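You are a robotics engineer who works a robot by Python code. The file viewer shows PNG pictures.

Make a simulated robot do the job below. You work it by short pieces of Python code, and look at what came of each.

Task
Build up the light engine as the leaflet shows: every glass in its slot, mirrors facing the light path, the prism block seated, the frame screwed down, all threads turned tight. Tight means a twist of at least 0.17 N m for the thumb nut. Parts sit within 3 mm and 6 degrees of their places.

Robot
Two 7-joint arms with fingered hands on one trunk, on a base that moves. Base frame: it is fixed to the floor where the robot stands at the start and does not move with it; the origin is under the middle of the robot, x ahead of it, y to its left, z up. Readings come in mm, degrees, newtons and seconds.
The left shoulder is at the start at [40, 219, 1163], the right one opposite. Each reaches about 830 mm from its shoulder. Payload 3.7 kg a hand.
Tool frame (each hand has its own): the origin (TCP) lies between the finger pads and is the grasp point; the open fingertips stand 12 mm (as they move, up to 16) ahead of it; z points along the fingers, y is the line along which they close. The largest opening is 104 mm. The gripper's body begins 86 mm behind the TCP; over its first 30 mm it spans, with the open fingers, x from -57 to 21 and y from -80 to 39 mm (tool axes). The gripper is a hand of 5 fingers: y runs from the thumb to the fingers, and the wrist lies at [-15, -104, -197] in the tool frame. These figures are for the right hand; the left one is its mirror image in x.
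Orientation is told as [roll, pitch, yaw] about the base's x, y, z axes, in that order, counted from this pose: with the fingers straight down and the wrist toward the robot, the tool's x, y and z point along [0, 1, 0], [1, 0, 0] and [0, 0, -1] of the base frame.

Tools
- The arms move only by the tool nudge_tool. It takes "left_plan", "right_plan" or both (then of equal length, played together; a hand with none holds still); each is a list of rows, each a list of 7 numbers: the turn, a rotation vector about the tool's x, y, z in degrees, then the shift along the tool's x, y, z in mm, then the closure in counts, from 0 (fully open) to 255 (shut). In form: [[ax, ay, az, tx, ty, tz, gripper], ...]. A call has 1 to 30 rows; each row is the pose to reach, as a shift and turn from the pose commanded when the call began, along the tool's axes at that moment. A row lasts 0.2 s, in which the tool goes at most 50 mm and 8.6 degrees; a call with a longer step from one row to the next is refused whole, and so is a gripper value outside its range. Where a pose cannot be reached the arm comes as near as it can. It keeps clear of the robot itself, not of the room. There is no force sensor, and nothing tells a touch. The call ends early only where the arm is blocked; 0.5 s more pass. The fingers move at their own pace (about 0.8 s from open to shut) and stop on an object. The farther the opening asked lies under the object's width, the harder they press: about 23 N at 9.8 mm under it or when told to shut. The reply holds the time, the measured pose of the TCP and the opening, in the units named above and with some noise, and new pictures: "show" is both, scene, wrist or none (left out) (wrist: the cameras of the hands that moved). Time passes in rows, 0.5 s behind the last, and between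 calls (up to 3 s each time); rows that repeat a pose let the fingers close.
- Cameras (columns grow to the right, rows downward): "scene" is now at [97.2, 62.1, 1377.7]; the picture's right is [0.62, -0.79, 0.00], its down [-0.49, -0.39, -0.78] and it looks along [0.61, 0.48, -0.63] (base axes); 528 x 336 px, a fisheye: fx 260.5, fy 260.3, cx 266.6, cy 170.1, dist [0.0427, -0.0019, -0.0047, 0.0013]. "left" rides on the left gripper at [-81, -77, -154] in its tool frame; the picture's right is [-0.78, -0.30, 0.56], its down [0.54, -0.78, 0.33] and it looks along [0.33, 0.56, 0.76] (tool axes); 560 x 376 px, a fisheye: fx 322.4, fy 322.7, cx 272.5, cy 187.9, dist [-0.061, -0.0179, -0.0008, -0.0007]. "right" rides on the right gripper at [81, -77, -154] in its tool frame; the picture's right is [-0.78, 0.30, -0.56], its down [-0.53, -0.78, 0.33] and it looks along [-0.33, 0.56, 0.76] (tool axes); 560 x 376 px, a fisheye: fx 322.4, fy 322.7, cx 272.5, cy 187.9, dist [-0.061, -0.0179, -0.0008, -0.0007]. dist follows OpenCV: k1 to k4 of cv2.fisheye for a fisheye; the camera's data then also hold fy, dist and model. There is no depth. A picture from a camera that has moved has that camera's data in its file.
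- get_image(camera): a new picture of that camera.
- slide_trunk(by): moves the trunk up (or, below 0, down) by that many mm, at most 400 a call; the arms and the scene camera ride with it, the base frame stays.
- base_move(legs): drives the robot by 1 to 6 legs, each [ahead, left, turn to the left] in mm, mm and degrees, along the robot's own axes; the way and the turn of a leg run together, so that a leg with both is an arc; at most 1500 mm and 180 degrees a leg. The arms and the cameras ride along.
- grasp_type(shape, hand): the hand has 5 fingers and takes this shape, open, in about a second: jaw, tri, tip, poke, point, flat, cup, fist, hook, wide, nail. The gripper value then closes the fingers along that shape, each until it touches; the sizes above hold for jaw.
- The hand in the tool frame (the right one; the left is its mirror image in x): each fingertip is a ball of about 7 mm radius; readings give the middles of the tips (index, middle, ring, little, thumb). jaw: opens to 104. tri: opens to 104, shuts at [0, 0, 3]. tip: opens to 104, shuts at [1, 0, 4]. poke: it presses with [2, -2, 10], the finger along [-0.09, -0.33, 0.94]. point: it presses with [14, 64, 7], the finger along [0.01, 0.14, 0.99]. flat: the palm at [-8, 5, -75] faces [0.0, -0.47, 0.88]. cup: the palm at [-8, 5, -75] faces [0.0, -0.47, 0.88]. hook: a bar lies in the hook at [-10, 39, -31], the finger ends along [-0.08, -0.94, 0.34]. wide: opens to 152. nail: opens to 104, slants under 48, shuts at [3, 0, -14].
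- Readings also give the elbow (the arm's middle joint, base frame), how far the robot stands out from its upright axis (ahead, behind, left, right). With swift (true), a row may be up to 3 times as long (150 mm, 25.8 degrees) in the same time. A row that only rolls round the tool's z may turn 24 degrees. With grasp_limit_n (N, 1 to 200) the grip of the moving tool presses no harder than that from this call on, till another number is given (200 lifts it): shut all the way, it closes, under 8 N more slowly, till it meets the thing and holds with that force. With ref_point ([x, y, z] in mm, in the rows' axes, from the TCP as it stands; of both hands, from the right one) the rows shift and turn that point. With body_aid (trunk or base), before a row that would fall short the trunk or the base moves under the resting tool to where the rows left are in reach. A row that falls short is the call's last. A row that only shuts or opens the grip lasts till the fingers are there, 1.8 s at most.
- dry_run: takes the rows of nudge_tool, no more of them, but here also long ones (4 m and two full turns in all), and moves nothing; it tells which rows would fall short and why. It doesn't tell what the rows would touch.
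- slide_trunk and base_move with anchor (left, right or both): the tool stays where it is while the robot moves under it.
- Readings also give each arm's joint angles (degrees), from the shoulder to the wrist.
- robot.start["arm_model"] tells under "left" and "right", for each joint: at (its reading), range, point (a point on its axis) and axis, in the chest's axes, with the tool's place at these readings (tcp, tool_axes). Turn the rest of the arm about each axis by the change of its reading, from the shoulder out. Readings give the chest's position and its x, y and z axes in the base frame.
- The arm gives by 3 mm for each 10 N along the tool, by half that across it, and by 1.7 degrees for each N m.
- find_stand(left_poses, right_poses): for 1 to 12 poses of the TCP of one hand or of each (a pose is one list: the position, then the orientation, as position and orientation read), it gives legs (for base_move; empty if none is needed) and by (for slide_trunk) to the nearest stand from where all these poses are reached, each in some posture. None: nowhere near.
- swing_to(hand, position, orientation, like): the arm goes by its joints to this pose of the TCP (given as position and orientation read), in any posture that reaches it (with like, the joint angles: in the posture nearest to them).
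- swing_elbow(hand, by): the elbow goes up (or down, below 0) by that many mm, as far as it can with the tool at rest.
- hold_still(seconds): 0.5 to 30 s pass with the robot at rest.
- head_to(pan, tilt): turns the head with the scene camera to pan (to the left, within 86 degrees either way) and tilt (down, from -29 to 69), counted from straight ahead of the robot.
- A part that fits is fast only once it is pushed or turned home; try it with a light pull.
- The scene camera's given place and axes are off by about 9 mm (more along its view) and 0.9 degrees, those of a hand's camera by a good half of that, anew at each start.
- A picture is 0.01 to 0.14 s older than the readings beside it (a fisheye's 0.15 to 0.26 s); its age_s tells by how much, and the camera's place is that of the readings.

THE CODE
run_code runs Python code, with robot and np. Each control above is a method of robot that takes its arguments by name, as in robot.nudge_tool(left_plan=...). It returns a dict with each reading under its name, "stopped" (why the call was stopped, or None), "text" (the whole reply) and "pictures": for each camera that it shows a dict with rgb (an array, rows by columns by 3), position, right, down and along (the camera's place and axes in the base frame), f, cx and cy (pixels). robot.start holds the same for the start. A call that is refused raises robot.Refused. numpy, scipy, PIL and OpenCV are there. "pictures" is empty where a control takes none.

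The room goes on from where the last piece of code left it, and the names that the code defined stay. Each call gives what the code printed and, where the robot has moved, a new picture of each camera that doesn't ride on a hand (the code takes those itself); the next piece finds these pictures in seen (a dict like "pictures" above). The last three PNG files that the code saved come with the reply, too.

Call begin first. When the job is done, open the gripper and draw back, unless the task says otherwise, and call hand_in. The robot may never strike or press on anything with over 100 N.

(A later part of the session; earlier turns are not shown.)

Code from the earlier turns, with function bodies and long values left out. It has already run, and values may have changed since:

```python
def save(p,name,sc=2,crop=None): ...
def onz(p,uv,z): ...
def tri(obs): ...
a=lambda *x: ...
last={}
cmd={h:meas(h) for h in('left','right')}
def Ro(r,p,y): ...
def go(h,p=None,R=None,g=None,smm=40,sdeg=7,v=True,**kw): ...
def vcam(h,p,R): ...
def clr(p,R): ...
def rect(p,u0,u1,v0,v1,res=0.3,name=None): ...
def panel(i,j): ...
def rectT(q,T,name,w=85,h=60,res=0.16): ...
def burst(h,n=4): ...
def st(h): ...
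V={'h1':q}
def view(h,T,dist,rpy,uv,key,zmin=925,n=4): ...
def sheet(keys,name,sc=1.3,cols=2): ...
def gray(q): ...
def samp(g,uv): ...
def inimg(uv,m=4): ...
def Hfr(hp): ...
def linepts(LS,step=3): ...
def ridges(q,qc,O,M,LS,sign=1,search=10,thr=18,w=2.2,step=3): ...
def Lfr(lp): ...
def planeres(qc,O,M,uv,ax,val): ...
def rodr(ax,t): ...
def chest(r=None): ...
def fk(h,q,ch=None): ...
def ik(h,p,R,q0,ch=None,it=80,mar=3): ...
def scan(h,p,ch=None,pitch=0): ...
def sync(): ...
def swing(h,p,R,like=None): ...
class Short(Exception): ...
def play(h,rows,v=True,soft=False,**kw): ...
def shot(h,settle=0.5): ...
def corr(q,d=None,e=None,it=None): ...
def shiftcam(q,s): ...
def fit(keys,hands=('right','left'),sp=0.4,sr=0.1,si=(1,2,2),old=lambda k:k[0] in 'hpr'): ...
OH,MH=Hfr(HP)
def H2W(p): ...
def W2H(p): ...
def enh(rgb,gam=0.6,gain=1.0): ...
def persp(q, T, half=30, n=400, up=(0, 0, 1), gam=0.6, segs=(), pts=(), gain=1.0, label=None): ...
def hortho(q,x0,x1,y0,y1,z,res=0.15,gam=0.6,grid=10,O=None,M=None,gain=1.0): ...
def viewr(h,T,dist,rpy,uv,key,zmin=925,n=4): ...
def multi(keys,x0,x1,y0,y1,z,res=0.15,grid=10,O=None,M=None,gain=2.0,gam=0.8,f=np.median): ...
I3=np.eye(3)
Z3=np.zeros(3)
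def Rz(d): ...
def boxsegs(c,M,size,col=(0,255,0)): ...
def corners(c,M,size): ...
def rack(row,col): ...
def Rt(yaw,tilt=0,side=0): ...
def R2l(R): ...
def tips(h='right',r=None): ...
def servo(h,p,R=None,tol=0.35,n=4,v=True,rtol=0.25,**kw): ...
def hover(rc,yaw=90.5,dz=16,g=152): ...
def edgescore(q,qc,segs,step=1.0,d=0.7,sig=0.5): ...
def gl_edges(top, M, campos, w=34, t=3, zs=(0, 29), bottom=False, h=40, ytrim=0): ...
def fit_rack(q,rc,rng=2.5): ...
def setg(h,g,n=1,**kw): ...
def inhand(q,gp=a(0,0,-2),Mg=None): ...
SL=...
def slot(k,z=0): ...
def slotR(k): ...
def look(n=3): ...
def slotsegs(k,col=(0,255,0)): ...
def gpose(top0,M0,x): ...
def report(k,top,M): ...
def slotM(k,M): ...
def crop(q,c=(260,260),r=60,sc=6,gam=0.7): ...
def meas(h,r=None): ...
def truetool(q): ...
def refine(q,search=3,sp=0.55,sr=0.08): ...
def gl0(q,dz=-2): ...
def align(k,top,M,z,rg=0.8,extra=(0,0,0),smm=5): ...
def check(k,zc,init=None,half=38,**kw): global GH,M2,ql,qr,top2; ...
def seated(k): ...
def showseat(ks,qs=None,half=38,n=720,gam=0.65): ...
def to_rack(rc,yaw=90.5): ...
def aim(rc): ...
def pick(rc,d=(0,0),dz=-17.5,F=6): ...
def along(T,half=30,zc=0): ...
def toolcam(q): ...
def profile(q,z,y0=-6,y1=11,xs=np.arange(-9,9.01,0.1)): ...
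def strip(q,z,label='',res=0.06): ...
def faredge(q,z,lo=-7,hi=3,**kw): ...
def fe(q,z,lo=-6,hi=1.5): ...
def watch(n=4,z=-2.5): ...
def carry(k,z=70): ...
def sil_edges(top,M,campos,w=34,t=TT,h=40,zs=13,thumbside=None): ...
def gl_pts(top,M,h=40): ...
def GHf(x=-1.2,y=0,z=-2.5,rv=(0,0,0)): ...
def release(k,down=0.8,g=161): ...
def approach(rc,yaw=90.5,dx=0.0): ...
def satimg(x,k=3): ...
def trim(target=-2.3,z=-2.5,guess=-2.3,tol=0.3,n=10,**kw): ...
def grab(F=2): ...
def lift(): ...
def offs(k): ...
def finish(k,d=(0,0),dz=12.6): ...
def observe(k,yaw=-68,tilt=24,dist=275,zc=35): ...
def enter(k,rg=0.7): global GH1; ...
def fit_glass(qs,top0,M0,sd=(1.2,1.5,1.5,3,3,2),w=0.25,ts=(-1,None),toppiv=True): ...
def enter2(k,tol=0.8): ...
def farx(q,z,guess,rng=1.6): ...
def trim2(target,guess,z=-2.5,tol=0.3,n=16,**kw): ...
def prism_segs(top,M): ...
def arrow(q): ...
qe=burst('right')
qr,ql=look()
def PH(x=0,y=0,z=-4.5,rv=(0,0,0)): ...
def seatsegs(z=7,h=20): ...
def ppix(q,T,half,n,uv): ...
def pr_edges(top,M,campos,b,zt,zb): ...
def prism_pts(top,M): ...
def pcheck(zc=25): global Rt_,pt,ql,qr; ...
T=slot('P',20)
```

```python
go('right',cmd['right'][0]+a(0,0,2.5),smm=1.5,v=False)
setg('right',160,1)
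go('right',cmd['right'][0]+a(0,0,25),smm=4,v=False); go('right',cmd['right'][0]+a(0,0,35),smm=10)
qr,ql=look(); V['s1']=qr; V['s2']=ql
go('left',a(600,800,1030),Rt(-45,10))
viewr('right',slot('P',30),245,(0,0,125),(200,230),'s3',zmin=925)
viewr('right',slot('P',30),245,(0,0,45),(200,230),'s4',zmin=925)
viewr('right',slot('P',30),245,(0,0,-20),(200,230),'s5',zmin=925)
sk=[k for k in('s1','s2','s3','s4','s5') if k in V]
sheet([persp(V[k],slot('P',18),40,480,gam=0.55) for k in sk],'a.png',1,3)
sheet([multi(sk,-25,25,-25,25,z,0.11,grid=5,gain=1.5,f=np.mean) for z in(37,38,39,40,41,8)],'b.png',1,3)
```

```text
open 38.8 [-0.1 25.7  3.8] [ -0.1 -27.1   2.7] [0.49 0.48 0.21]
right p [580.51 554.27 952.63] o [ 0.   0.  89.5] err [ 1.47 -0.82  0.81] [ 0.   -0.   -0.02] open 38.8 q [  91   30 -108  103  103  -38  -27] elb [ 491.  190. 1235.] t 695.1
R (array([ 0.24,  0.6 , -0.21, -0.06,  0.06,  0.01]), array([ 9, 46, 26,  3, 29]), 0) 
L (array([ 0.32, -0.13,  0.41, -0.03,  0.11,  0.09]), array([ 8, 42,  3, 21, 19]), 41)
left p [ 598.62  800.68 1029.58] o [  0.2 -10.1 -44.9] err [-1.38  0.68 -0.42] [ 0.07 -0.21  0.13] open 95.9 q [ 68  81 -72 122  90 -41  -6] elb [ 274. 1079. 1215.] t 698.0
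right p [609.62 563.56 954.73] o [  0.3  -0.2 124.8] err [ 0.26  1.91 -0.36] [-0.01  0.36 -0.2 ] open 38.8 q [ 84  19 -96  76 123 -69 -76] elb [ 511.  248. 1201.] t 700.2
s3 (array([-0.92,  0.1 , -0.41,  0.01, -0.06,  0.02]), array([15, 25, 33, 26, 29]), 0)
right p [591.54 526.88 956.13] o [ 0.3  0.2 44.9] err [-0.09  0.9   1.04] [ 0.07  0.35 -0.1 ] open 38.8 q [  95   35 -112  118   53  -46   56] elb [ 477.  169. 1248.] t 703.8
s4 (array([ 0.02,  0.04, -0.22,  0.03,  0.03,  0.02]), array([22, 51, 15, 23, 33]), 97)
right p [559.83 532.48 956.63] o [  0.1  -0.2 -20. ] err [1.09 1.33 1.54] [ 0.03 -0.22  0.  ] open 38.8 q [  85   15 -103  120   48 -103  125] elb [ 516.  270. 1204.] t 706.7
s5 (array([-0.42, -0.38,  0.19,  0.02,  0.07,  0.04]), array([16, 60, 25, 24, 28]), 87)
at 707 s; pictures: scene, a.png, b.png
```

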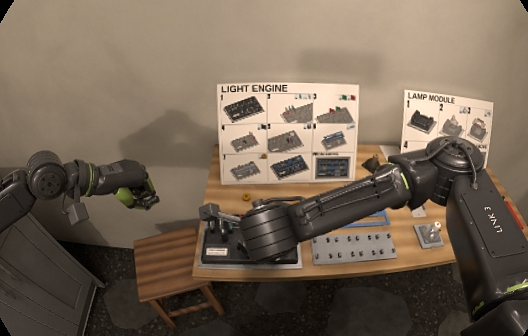

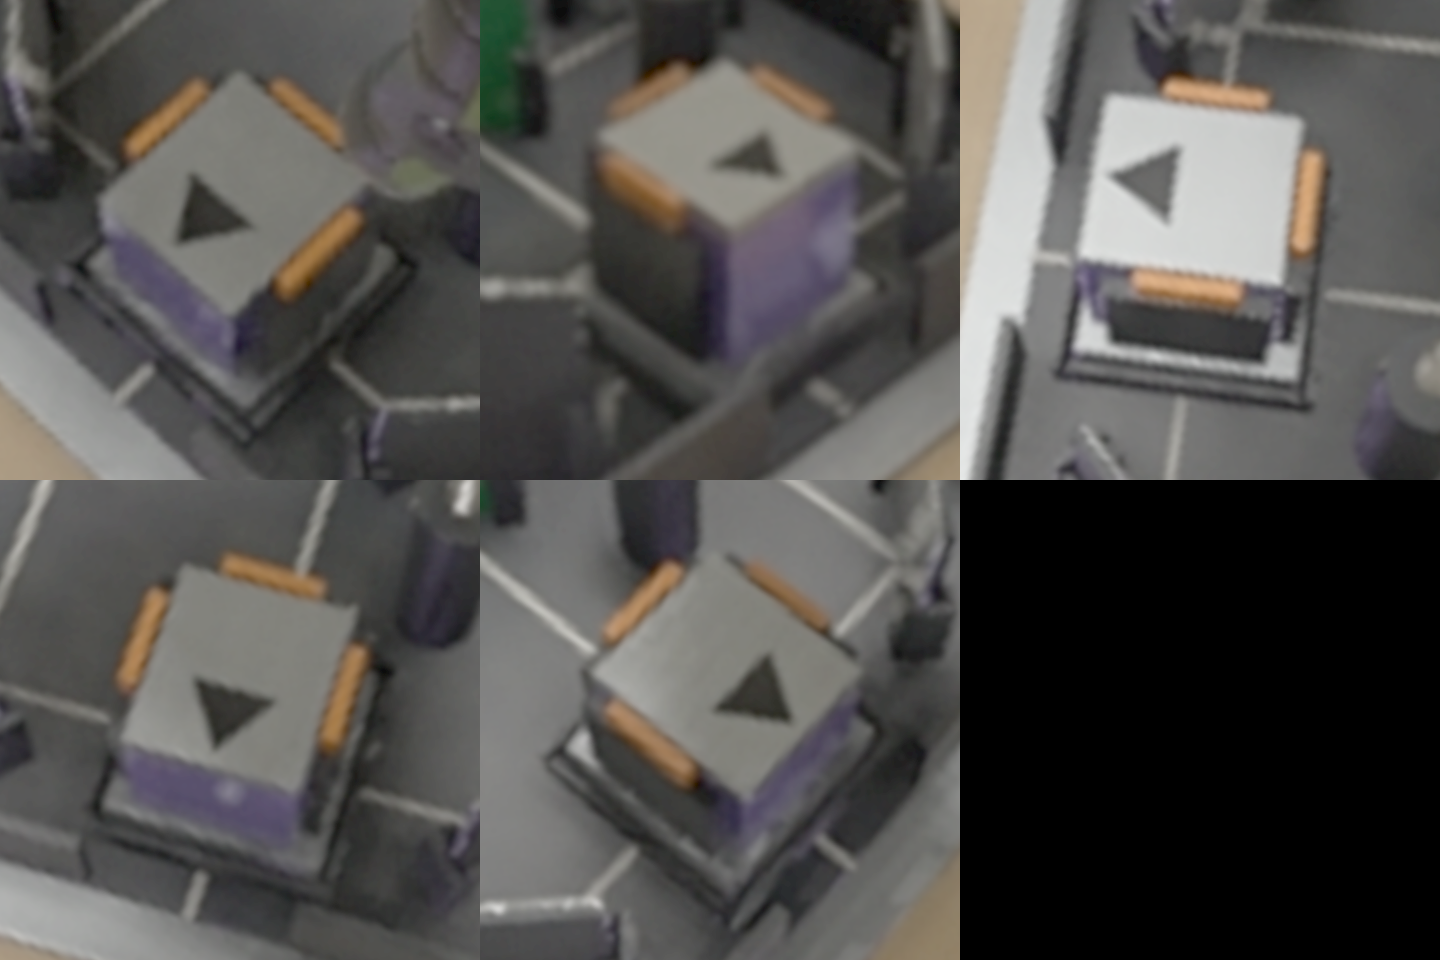

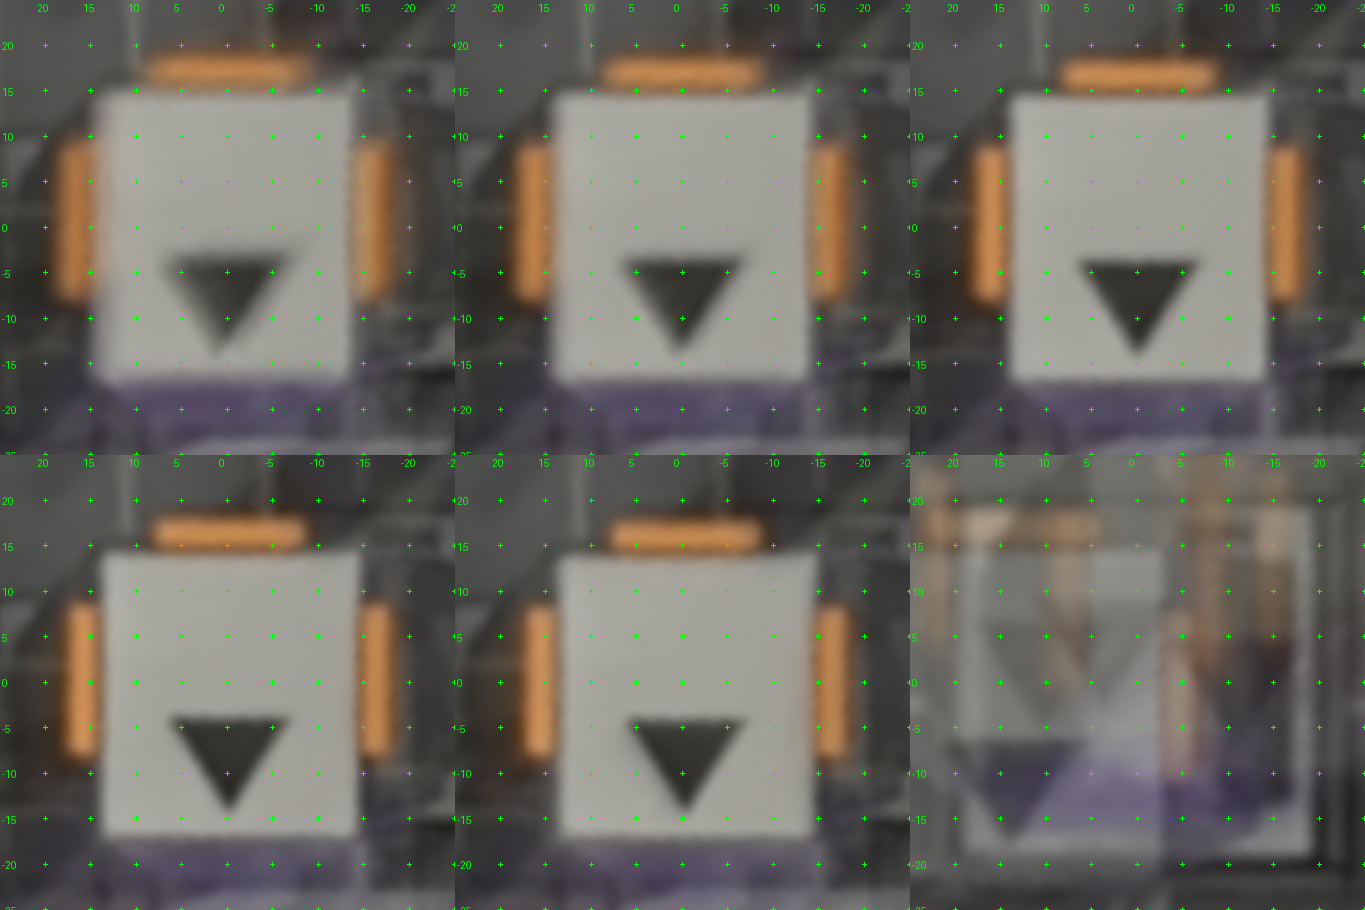

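```python
go('right',a(620,450,990),Ro(0,0,0),v=False)
FC=a(695,335,860)
viewr('right',FC,270,(0,0,0),(170,200),'fr1',zmin=915)
viewr('right',FC,270,(0,0,45),(170,200),'fr2',zmin=915)
viewr('right',FC,270,(0,0,90),(170,200),'fr3',zmin=915)
fk_=[k for k in('fr1','fr2','fr3','r2','r3','r4','r5') if k in V]
sheet([multi(fk_,640,750,210,460,z,0.18,O=Z3,M=I3,gain=1,gam=1) for z in(854,868)],'a.png',1,1)
sheet([persp(V[k],FC,40,480,gam=0.8) for k in fk_[:6]],'b.png',1,3)
```

```text
right p [665.33 279.71 951.13] o [ 0.2  0.2 -0.3] err [ 0.29  2.11 -0.6 ] [ 0.2  0.2 -0.3] open 38.8 q [  92   63 -109  113   49  -54   67] elb [ 366.   59. 1233.] t 711.0
fr1 (array([ 0.54, -0.17,  0.47,  0.02,  0.09, -0.02]), array([0, 0, 0, 0, 0]), 63)
right p [715.08 274.41 952.13] o [-0.1  0.2 45. ] err [0.68 1.19 0.4 ] [-0.21  0.07  0.  ] open 38.8 q [  90   58 -107   86  108  -39  -26] elb [ 394.   74. 1232.] t 713.5
fr2 (array([ 1.01,  0.77, -0.59, -0.01,  0.07,  0.01]), array([ 1,  5, 22, 14,  0]), 88)
right p [753.25 305.85 952.93] o [ 0.3 -0.2 89.9] err [0.85 0.81 1.2 ] [ 0.2  0.3 -0.1] open 38.8 q [ 82  34 -92  43 128 -77 -88] elb [ 478.  172. 1199.] t 716.4
fr3 (array([ 0.46,  1.29, -1.12,  0.07,  0.14,  0.13]), array([ 4,  1, 21,  9, 13]), 141)
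at 717 s; pictures: scene, a.png, b.png
```

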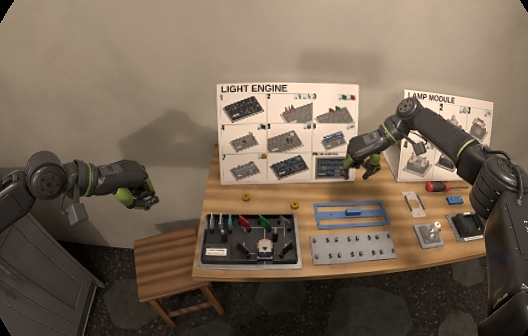

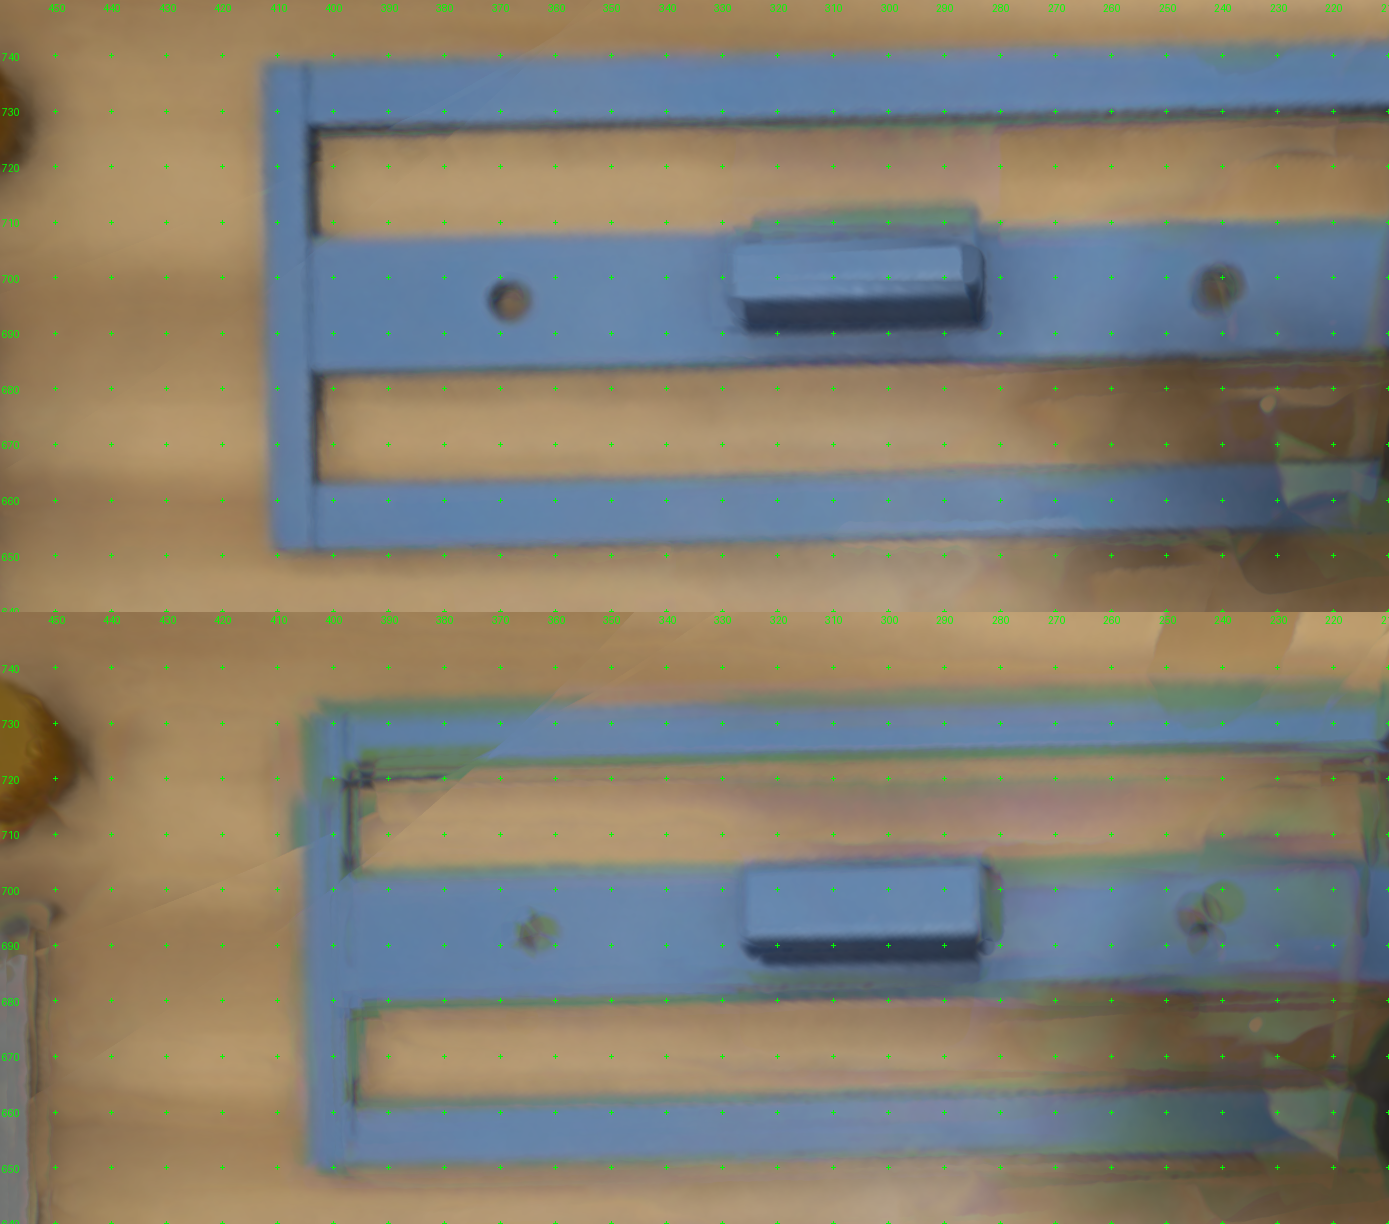

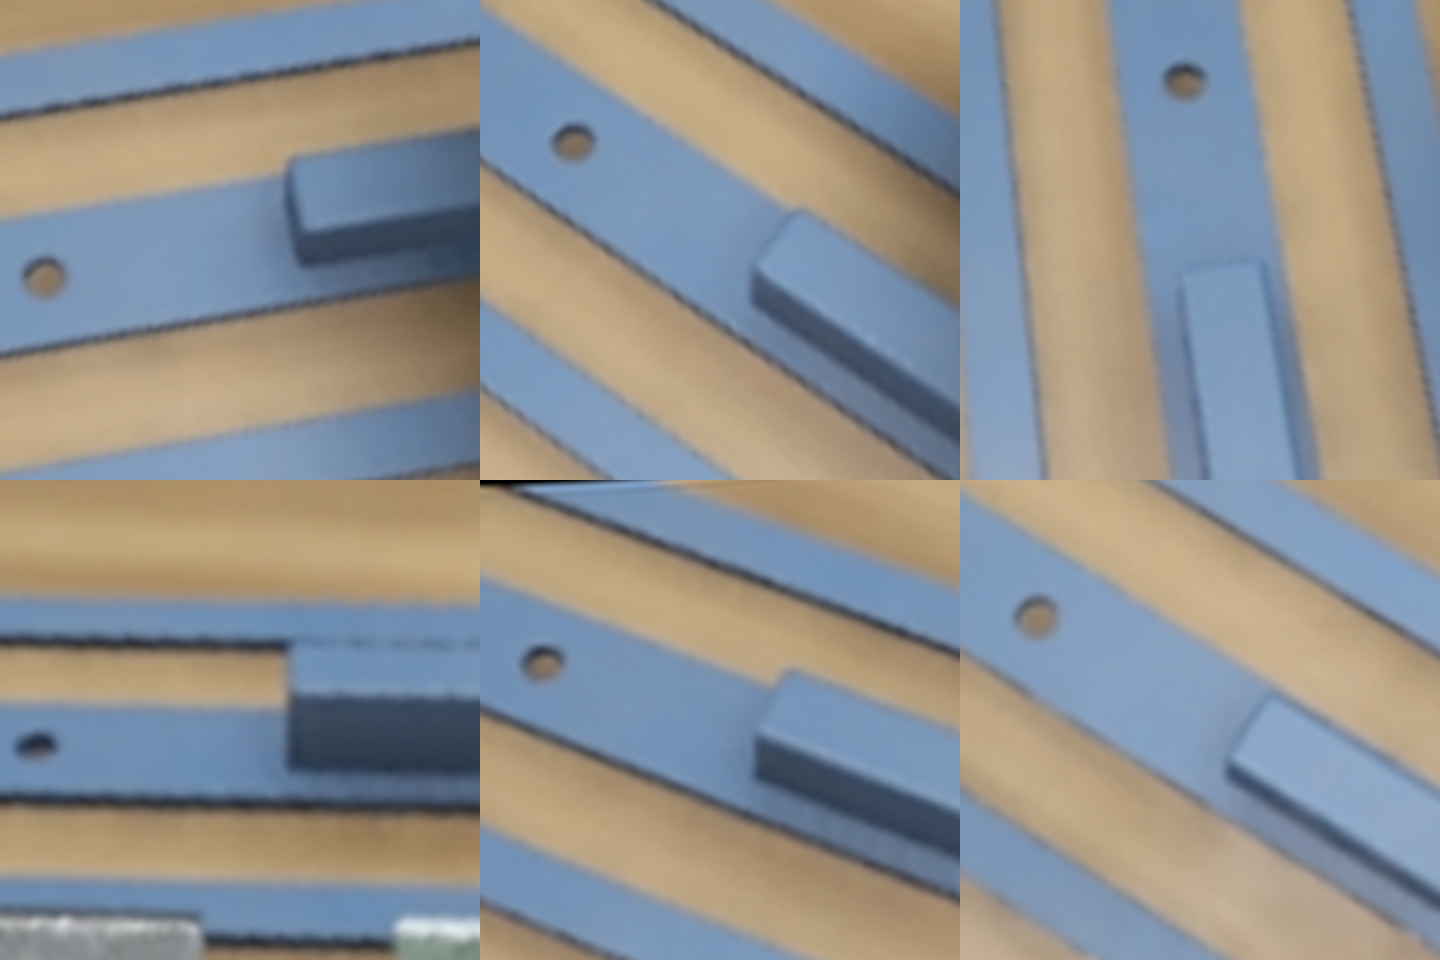

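```python
FC=a(697.0,304.6,854); R=Ro(0,0,91.0)
go('right',FC+a(0,0,60),R,g=112,smm=20); go('right',FC+a(-0.6,-0.7,34),smm=8)
q=burst('right'); pt,Rt_=truetool(q); print(pt)
hs=[FC+Rz(1)@a(x*7,y*22,16) for x in(-1,1) for y in(-1,1)]
sheet([persp(q,FC+a(0,0,16),50,700,gam=0.8,pts=hs+[pt+Rt_@q['ft'][0],pt+Rt_@q['ft'][4]])],'a.png',1,1)
```

```text
right p [697.84 304.54 913.93] o [-0.1  0.  90.9] err [ 0.84 -0.06 -0.07] [ 0.  -0.1 -0.1] open 56.2 q [ 79  45 -95  65 127 -66 -84] elb [ 438.  123. 1191.] t 718.1
right p [699.31 304.78 888.73] o [ 0.   0.1 91. ] err [2.91 0.88 0.73] [-0.1 -0.   0. ] open 56.3 q [ 76  44 -94  62 126 -65 -87] elb [ 439.  131. 1173.] t 719.3
[695.62 306.02 888.55]
at 720 s; pictures: scene, a.png
```

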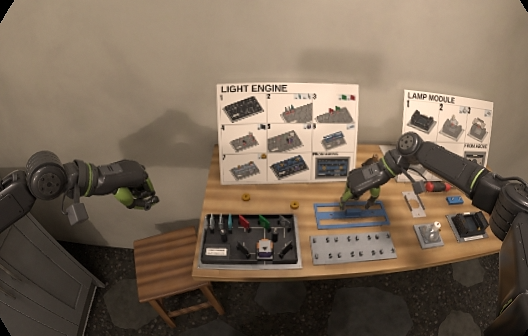

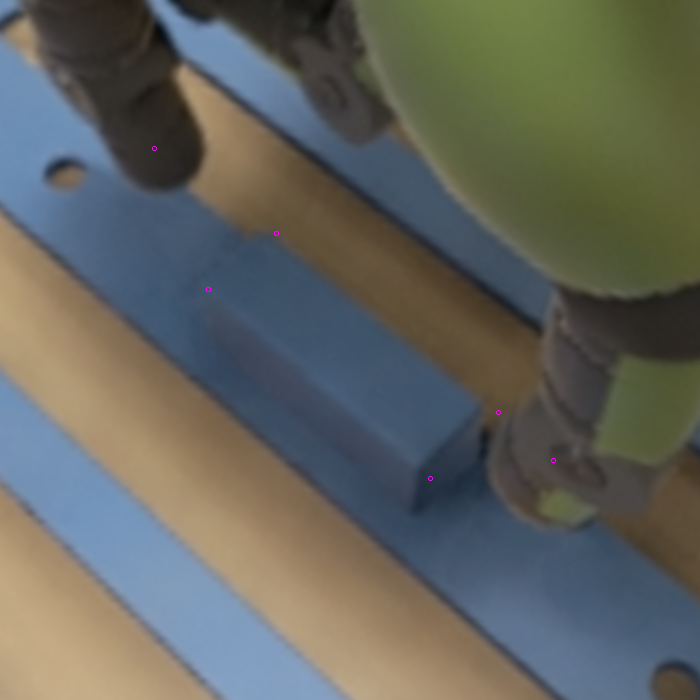

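```python
go('right',cmd['right'][0]+a(-0.3,0,-19.5),smm=4)
setg('right',255,2,grasp_limit_n=7); setg('right',255,1,grasp_limit_n=11); qa=burst('right')
go('right',cmd['right'][0]+a(0,0,15),smm=3); qb=burst('right'); print(last['right_opening'],qb['ft'][[0,4]])
save(np.hstack([qa['rgb'][60:,:360],qb['rgb'][60:,:360]]),'a.png',2)
```

```text
right p [695.26 304.29 869.23] o [ 0.   0.1 91. ] err [-0.84  0.39  0.73] [-0.1 -0.   0. ] open 56.3 q [ 73  43 -94  60 126 -64 -89] elb [ 444.  133. 1163.] t 721.0
open 39.7 [ 0.2 26.   4.1] [  0.2 -28.1   2.6] [0.71 0.52 0.23]
open 37.8 [ 0.2 26.   4.1] [  0.2 -28.1   2.6] [0.8  0.5  0.43]
right p [696.48 304.28 884.43] o [ 0.   0.1 91. ] err [0.38 0.38 0.93] [-0.1 -0.   0. ] open 37.8 q [ 75  44 -93  62 126 -65 -87] elb [ 441.  129. 1169.] t 725.2
37.4 [[  0.2  26.    4.1]
 [  0.2 -28.1   2.6]]
at 726 s; pictures: scene, a.png
```

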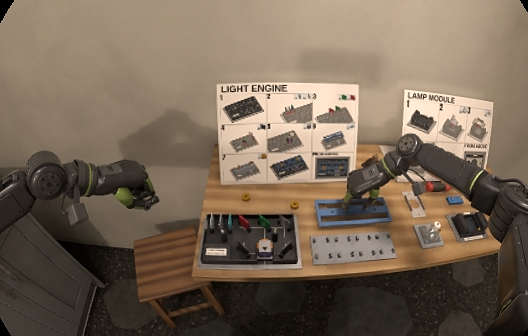

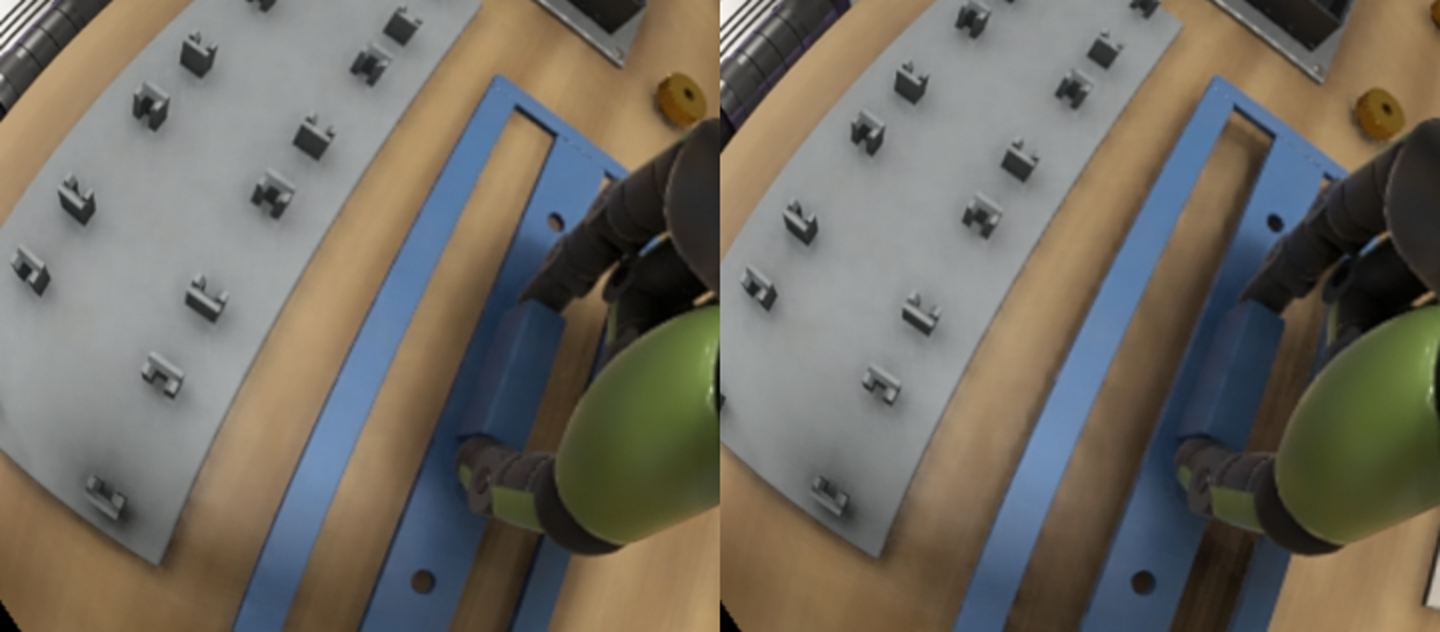

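```python
go('right',a(690,305,975),smm=20,v=False)
SL['F']=(38,38,90); SL['SLs']=(38,102,90); SL['SRs']=(38,-26,90); SL['Fo']=(38,60,90)
observe('Fo',yaw=-45,tilt=26,dist=305,zc=55)
go('right',slot('F',118),slotR('F'),smm=20)
go('right',slot('F',80),smm=6)
qr,ql=look(); pt,Rt_=truetool(qr); print(W2H(pt),W2H(cmd['right'][0]))
save(np.hstack([qr['rgb'],ql['rgb']]),'b.png',1.4)
def fshow(z=62,half=18):
    ims=[]
    for qq in(qr,ql):
        for k in('SLs','SRs'):
            ims.append(persp(qq,slot(k,z),half,500,gam=0.7,pts=[slot(k,53.5)],segs=[(slot(k,41),slot(k,z+6))]))
    sheet(ims,'a.png',1,2)
fshow()
```

```text
[593.06 745.92 987.92] [ 0.58 -0.56 -0.59]
left p [593.13 747.01 988.78] o [  0.2 -25.9 -45.2] err [0.08 1.08 0.86] [ 0.2  -0.06 -0.11] open 95.9 q [ 54  81 -77 127  62 -13  11] elb [ 266. 1081. 1200.] t 728.8
right p [618.2  592.6  975.43] o [ 0.   0.  90.5] err [ 1.3  -0.13 -0.39] [-0.    0.   -0.02] open 37.0 q [  91   22 -103   91  110  -44  -32] elb [ 508.  229. 1240.] t 732.4
right p [617.75 594.1  939.13] o [ 0.   0.  90.5] err [0.86 1.37 1.31] [-0.    0.   -0.02] open 38.1 q [  87   22 -104   89  107  -41  -34] elb [ 510.  232. 1214.] t 734.3
R (array([-0.49, -0.02,  0.03, -0.01, -0.03,  0.03]), array([12,  0, 11, 12, 14]), 0) 
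L (array([-0.75,  0.17,  0.52, -0.09, -0.08,  0.02]), array([ 0, 13,  0,  8,  0]), 65)
[38.34 39.19 79.52] [38. 38. 80.]
at 735 s; pictures: scene, b.png, a.png
```

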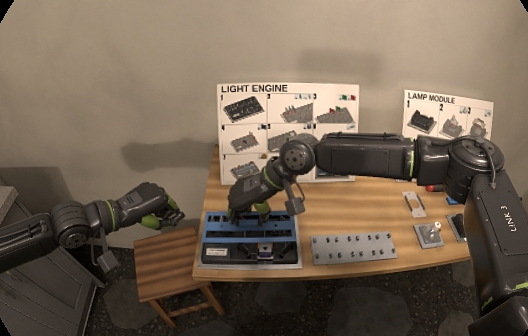

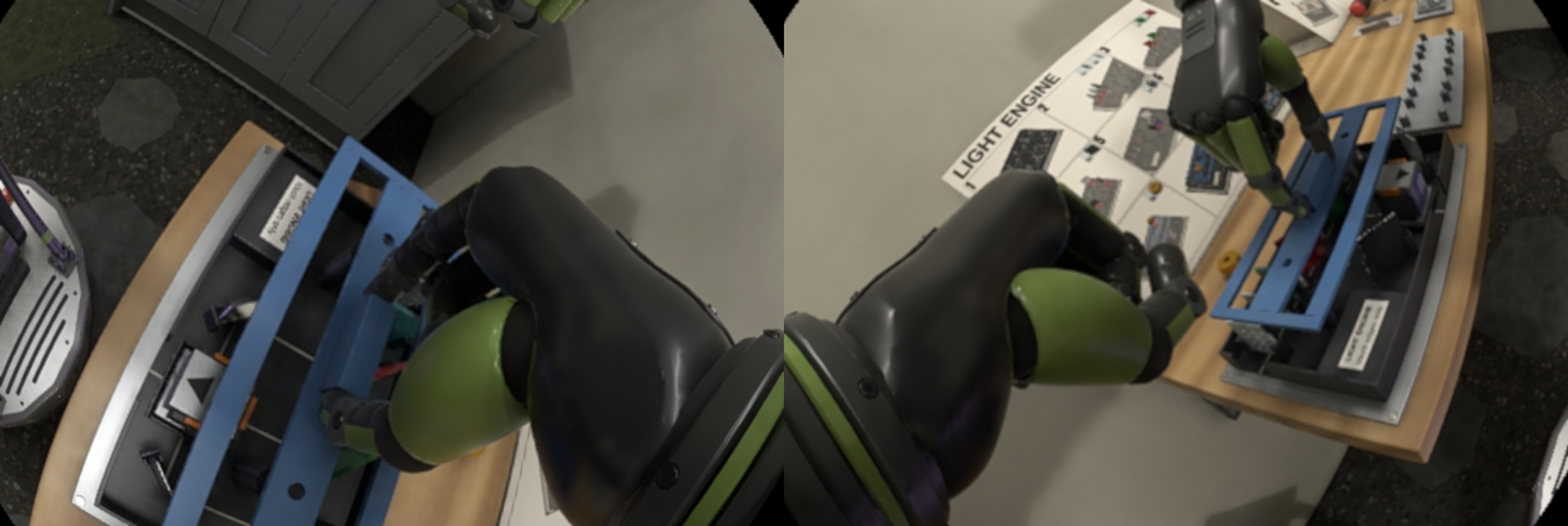

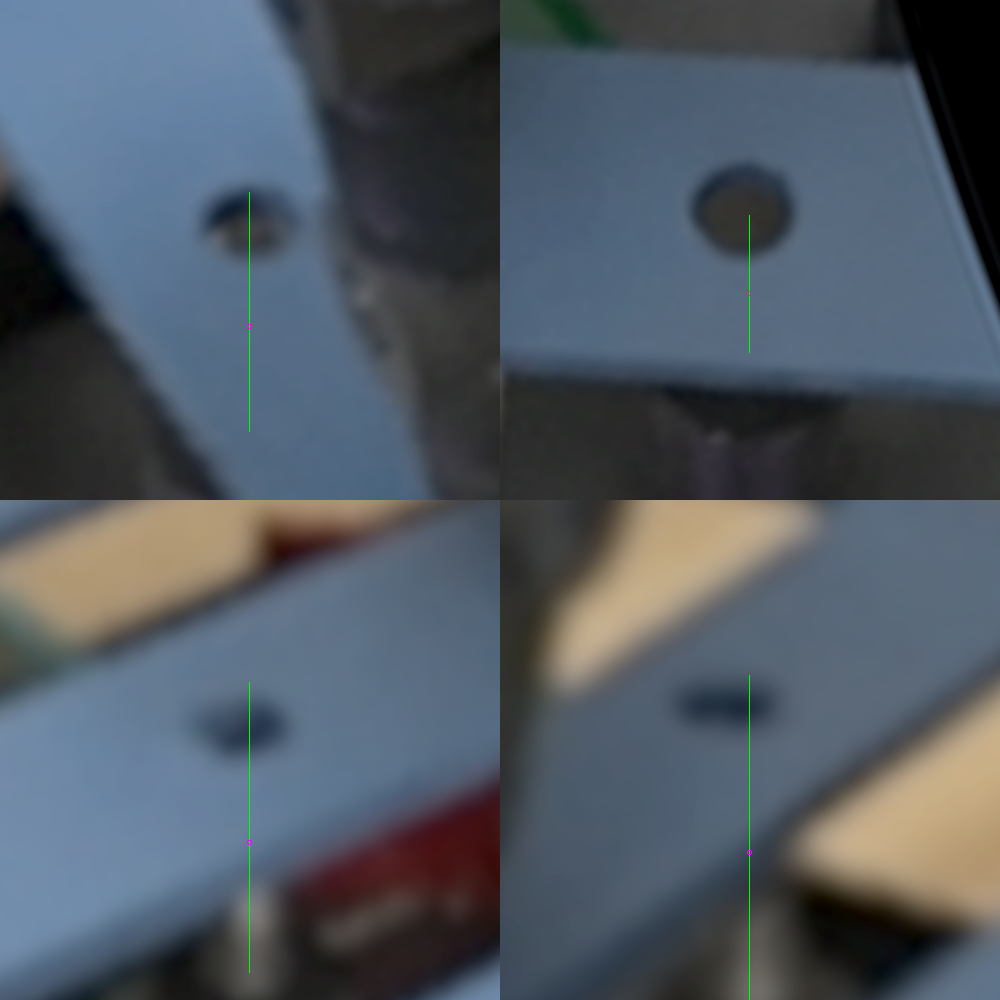

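```python
Hs=[]
for k,u1,u2 in[('SLs',(251,222),(240,228)),('SRs',(243,210),(226,206))]:
    T=slot(k,62); X,e=tri([ppix(qr,T,18,500,u1),ppix(ql,T,18,500,u2)]); print(k,W2H(X),e); Hs.append(X)
    for z in(64,65,66): 
        qc,uv=ppix(qr,T,18,500,u1); print('   own cam at z',z,W2H(onz(qc,uv,OH[2]+z)))
print('in hand',[Rt_.T@(X-pt) for X in Hs])
# own-camera hole rays in the tool frame with the known 128 mm spacing
tc=toolcam(qr); U=[ppix(qr,slot(k,62),18,500,u)[1] for k,u in[('SLs',(251,222)),('SRs',(243,210))]]
for z in(13,14,15,16): P=[onz(tc,u,z) for u in U]; print(z,P,np.linalg.norm(P[0]-P[1]))
```

```text
SLs [ 38.4  102.62  64.04] [0.11 0.08]
   own cam at z 64 [ 38.5 102.7  64. ]
   own cam at z 65 [ 38.07 101.89  65.  ]
   own cam at z 66 [ 37.63 101.09  66.  ]
SRs [ 39.62 -25.4   65.31] [0.03 0.01]
   own cam at z 64 [ 40.18 -25.36  64.  ]
   own cam at z 65 [ 39.74 -25.4   65.  ]
   own cam at z 66 [ 39.3  -25.44  66.  ]
in hand [array([-0.11, 63.45, 15.37]), array([ -1.25, -64.57,  14.33])]
13 [array([ 0.83, 61.58, 13.  ]), array([ -0.65, -64.63,  13.  ])] 126.22274946042555
14 [array([ 0.4 , 62.39, 14.  ]), array([ -1.09, -64.59,  14.  ])] 126.99472375621133
15 [array([-0.03, 63.21, 15.  ]), array([ -1.54, -64.55,  15.  ])] 127.76669805199711
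16 [array([-0.46, 64.02, 16.  ]), array([ -1.98, -64.51,  16.  ])] 128.53867234778292
at 735 s; pictures: none, as the robot has not moved
```

```python
go('right',cmd['right'][0]+a(-1.1,-0.7,-6),Rz(-0.55)@cmd['right'][1],smm=2)
qr,ql=look(); fshow(57,14)
```

```text
right p [616.5  592.8  931.93] o [ 0.1  0.1 90. ] err [0.71 0.77 0.11] [-0.1   0.1   0.03] open 37.8 q [  86   22 -105   89  106  -41  -33] elb [ 508.  234. 1215.] t 736.4
R (array([-0.07,  0.46,  0.33, -0.03,  0.  , -0.02]), array([ 1,  1, 10, 12, 12]), 0) 
L (array([-0.73,  0.32,  0.44, -0.08, -0.08,  0.03]), array([0, 6, 0, 4, 0]), 64)
at 737 s; pictures: scene, a.png
```

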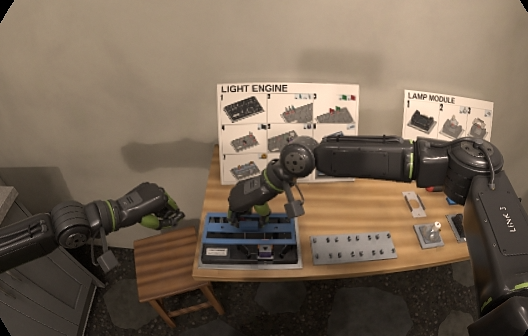

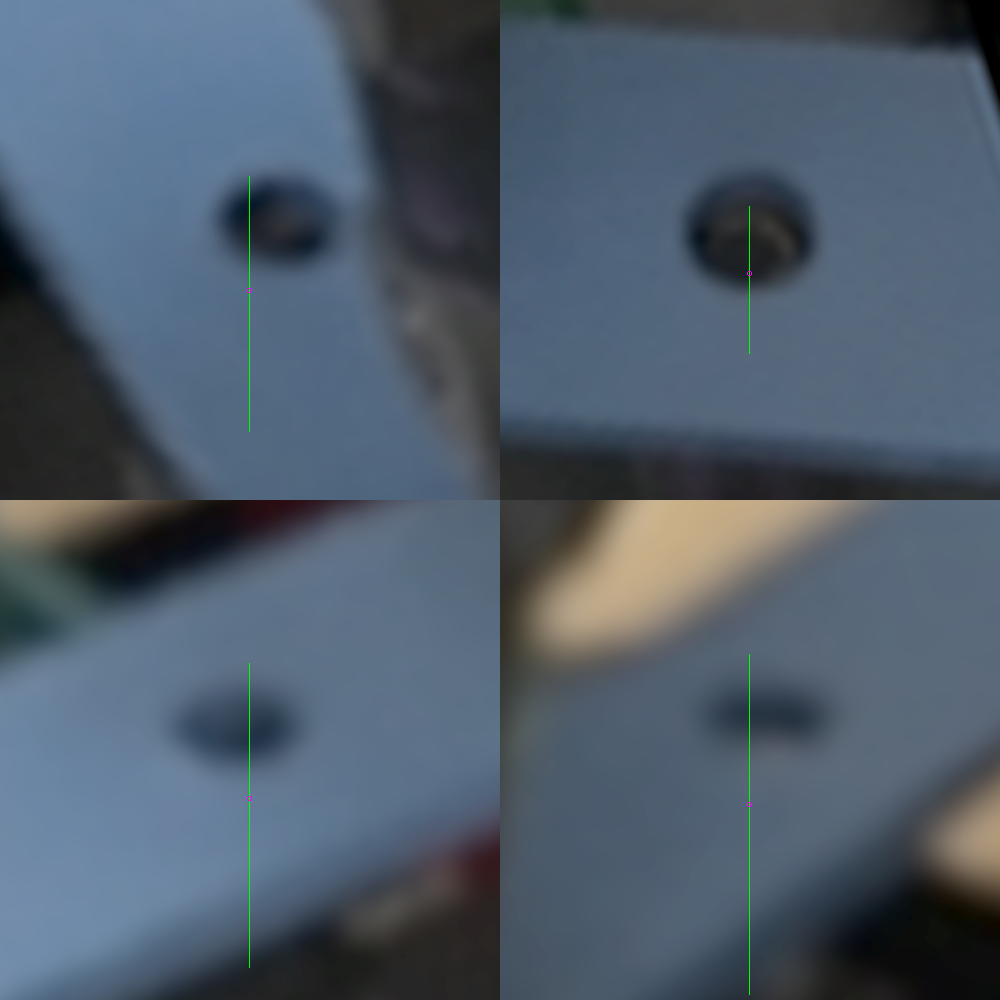

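```python
import inspect
st('right'); st('left')
```

```text
right p [616.52 592.9  932.13] o [ 0.   0.1 90. ] err [0.73 0.87 0.31] [-0.1   0.    0.03] open 37.8 q [  86   22 -105   89  106  -41  -33] elb [ 508.  234. 1215.] t 737.4
left p [593.94 747.57 986.88] o [  0.1 -25.9 -45.2] err [ 0.89  1.65 -1.04] [ 0.13  0.01 -0.16] open 95.9 q [ 56  81 -78 127  61 -13  12] elb [ 269. 1082. 1202.] t 737.4
at 737 s; pictures: none, as the robot has not moved
```

```python
qr,ql=look(4); fshow(57,14)
sheet([qr['rgb'],ql['rgb']],'b.png',1.5,1)
```

```text
R (array([-0.21,  0.27,  0.13, -0.01, -0.01, -0.01]), array([ 1,  1, 10, 12, 12]), 0) 
L (array([-0.71,  0.3 ,  0.43, -0.08, -0.08,  0.03]), array([0, 6, 0, 5, 0]), 65)
at 738 s; pictures: scene, a.png, b.png
```

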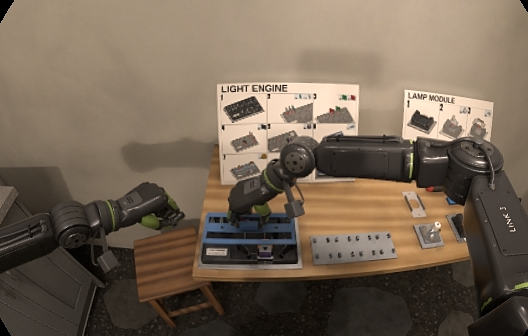

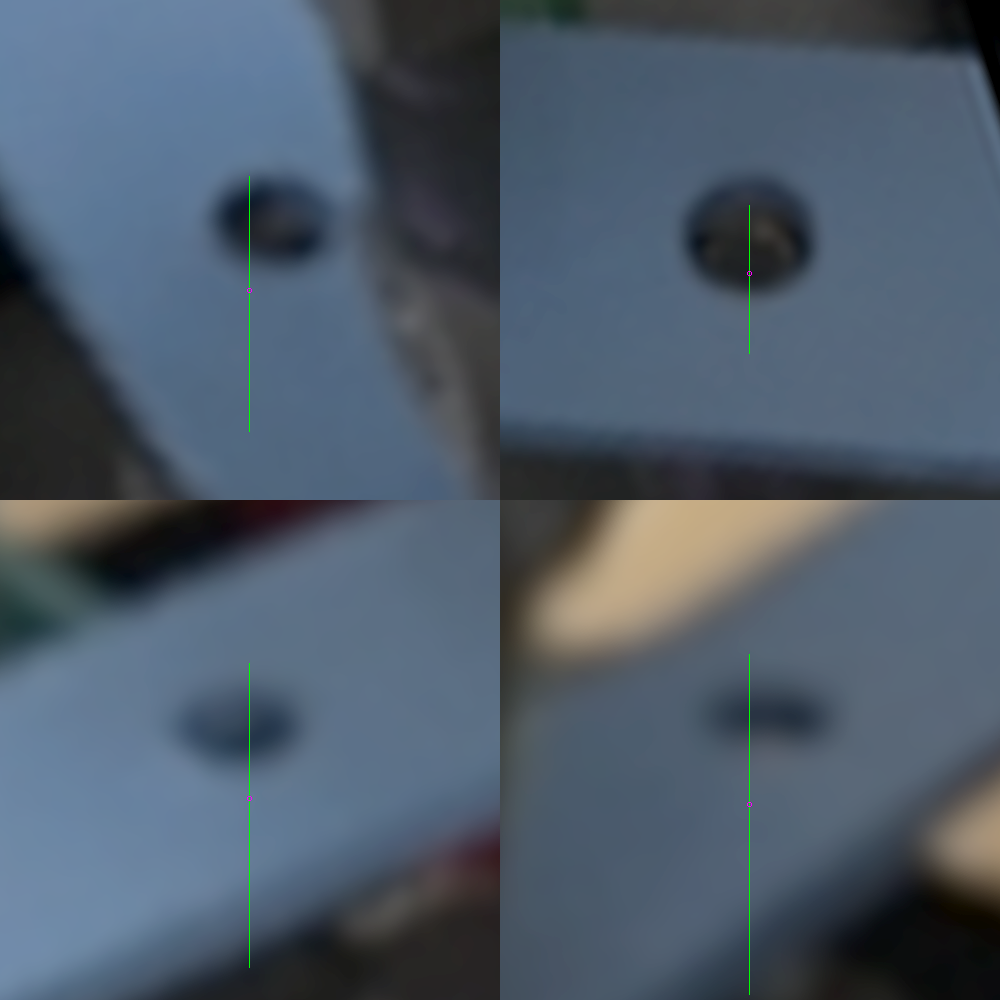

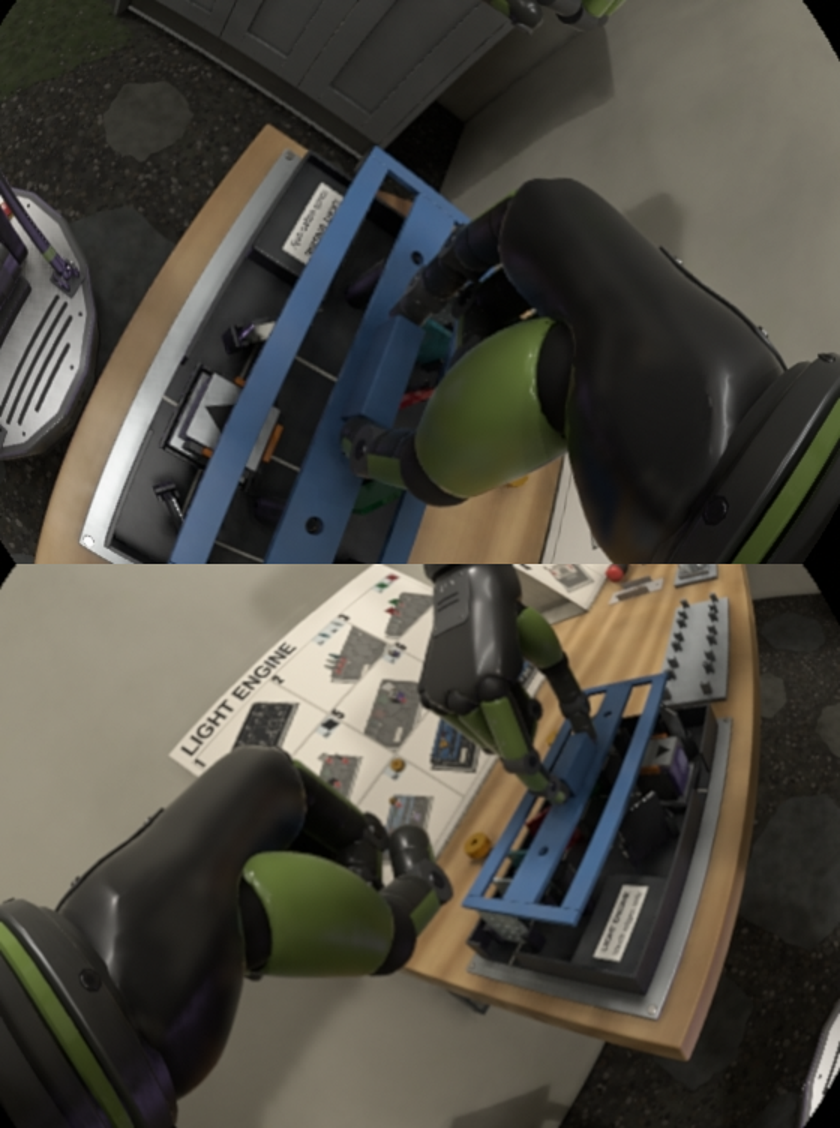

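```python
for k,u1,u2 in (('SLs',(272,219),(238,226)),('SRs',(750-500,234),(266,215))):
    X,e=tri([ppix(qr,slot(k,57),14,500,u1),ppix(ql,slot(k,57),14,500,u2)])
    print(k,W2H(X)-a(*SL[k][:2],0),e)
    for z in (58,58.5,59):
        c,uv=ppix(qr,slot(k,57),14,500,u1); print('  ',z,W2H(onz(c,uv,OH[2]+z))-a(*SL[k][:2],0))
print(cmd['right'])
```

```text
SLs [ 1.29  0.15 58.27] [0.52 0.4 ]
   58 [ 1.77  0.63 58.  ]
   58.5 [ 1.55  0.23 58.5 ]
   59 [ 1.33 -0.17 59.  ]
SRs [-0.55 -0.18 59.49] [0.74 0.35]
   58 [ 0.51  0.01 58.  ]
   58.5 [ 0.3  -0.01 58.5 ]
   59 [ 0.08 -0.02 59.  ]
(array([615.79, 592.03, 931.81]), array([[-1.,  0., -0.],
       [ 0.,  1.,  0.],
       [-0., -0., -1.]]))
at 738 s; pictures: none, as the robot has not moved
```

```python
p,R=cmd['right']; go('right',p+a(-0.6,0,0),Rz(0.5)@R)
qr,ql=look(4); fshow(57,14)
```

```text
right p [615.75 593.14 931.53] o [ 0.1  0.1 90.5] err [ 0.56  1.11 -0.29] [-0.1   0.1   0.03] open 37.8 q [  86   22 -104   89  107  -41  -34] elb [ 508.  233. 1209.] t 738.9
R (array([ 0.43,  0.51,  0.53, -0.03,  0.05, -0.01]), array([ 3,  2,  9, 11, 13]), 0) 
L (array([-0.71,  0.35,  0.48, -0.08, -0.08,  0.03]), array([0, 6, 0, 4, 1]), 60)
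at 740 s; pictures: scene, a.png
```

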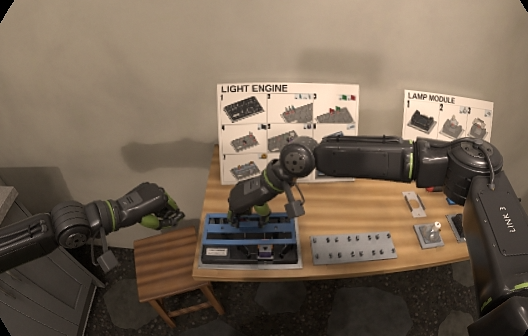

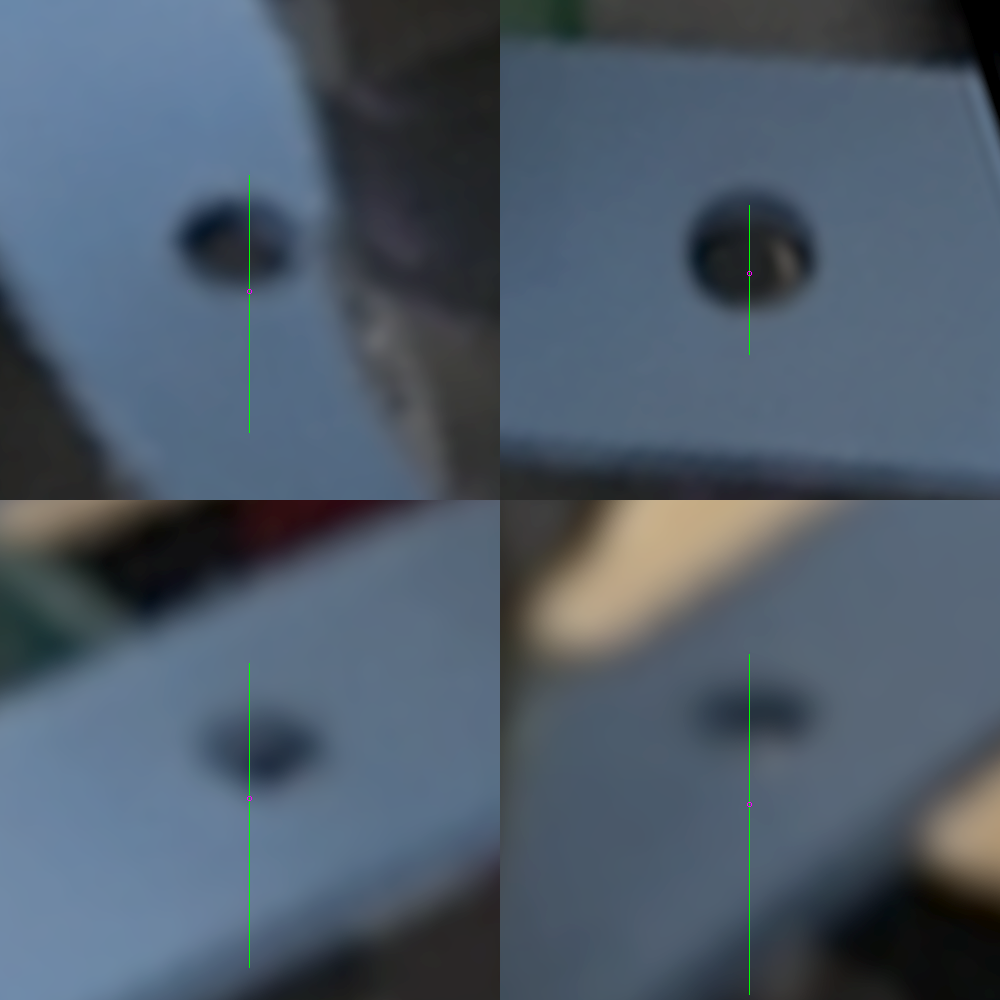

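```python
p,R=cmd['right']; go('right',p+a(0.2,0,-6.5),R,smm=1.5)
qr,ql=look(4); fshow(52,14)
```

```text
right p [616.89 592.12 926.23] o [ 0.1  0.1 90.5] err [1.5  0.1  0.91] [-0.1   0.1   0.03] open 37.8 q [  86   21 -105   88  106  -41  -34] elb [ 506.  233. 1205.] t 741.1
R (array([-0.47,  0.69, -0.6 , -0.08, -0.05,  0.01]), array([11,  0, 10, 12, 12]), 0) 
L (array([-0.67,  0.32,  0.39, -0.09, -0.08,  0.03]), array([0, 4, 0, 3, 0]), 64)
at 742 s; pictures: scene, a.png
```

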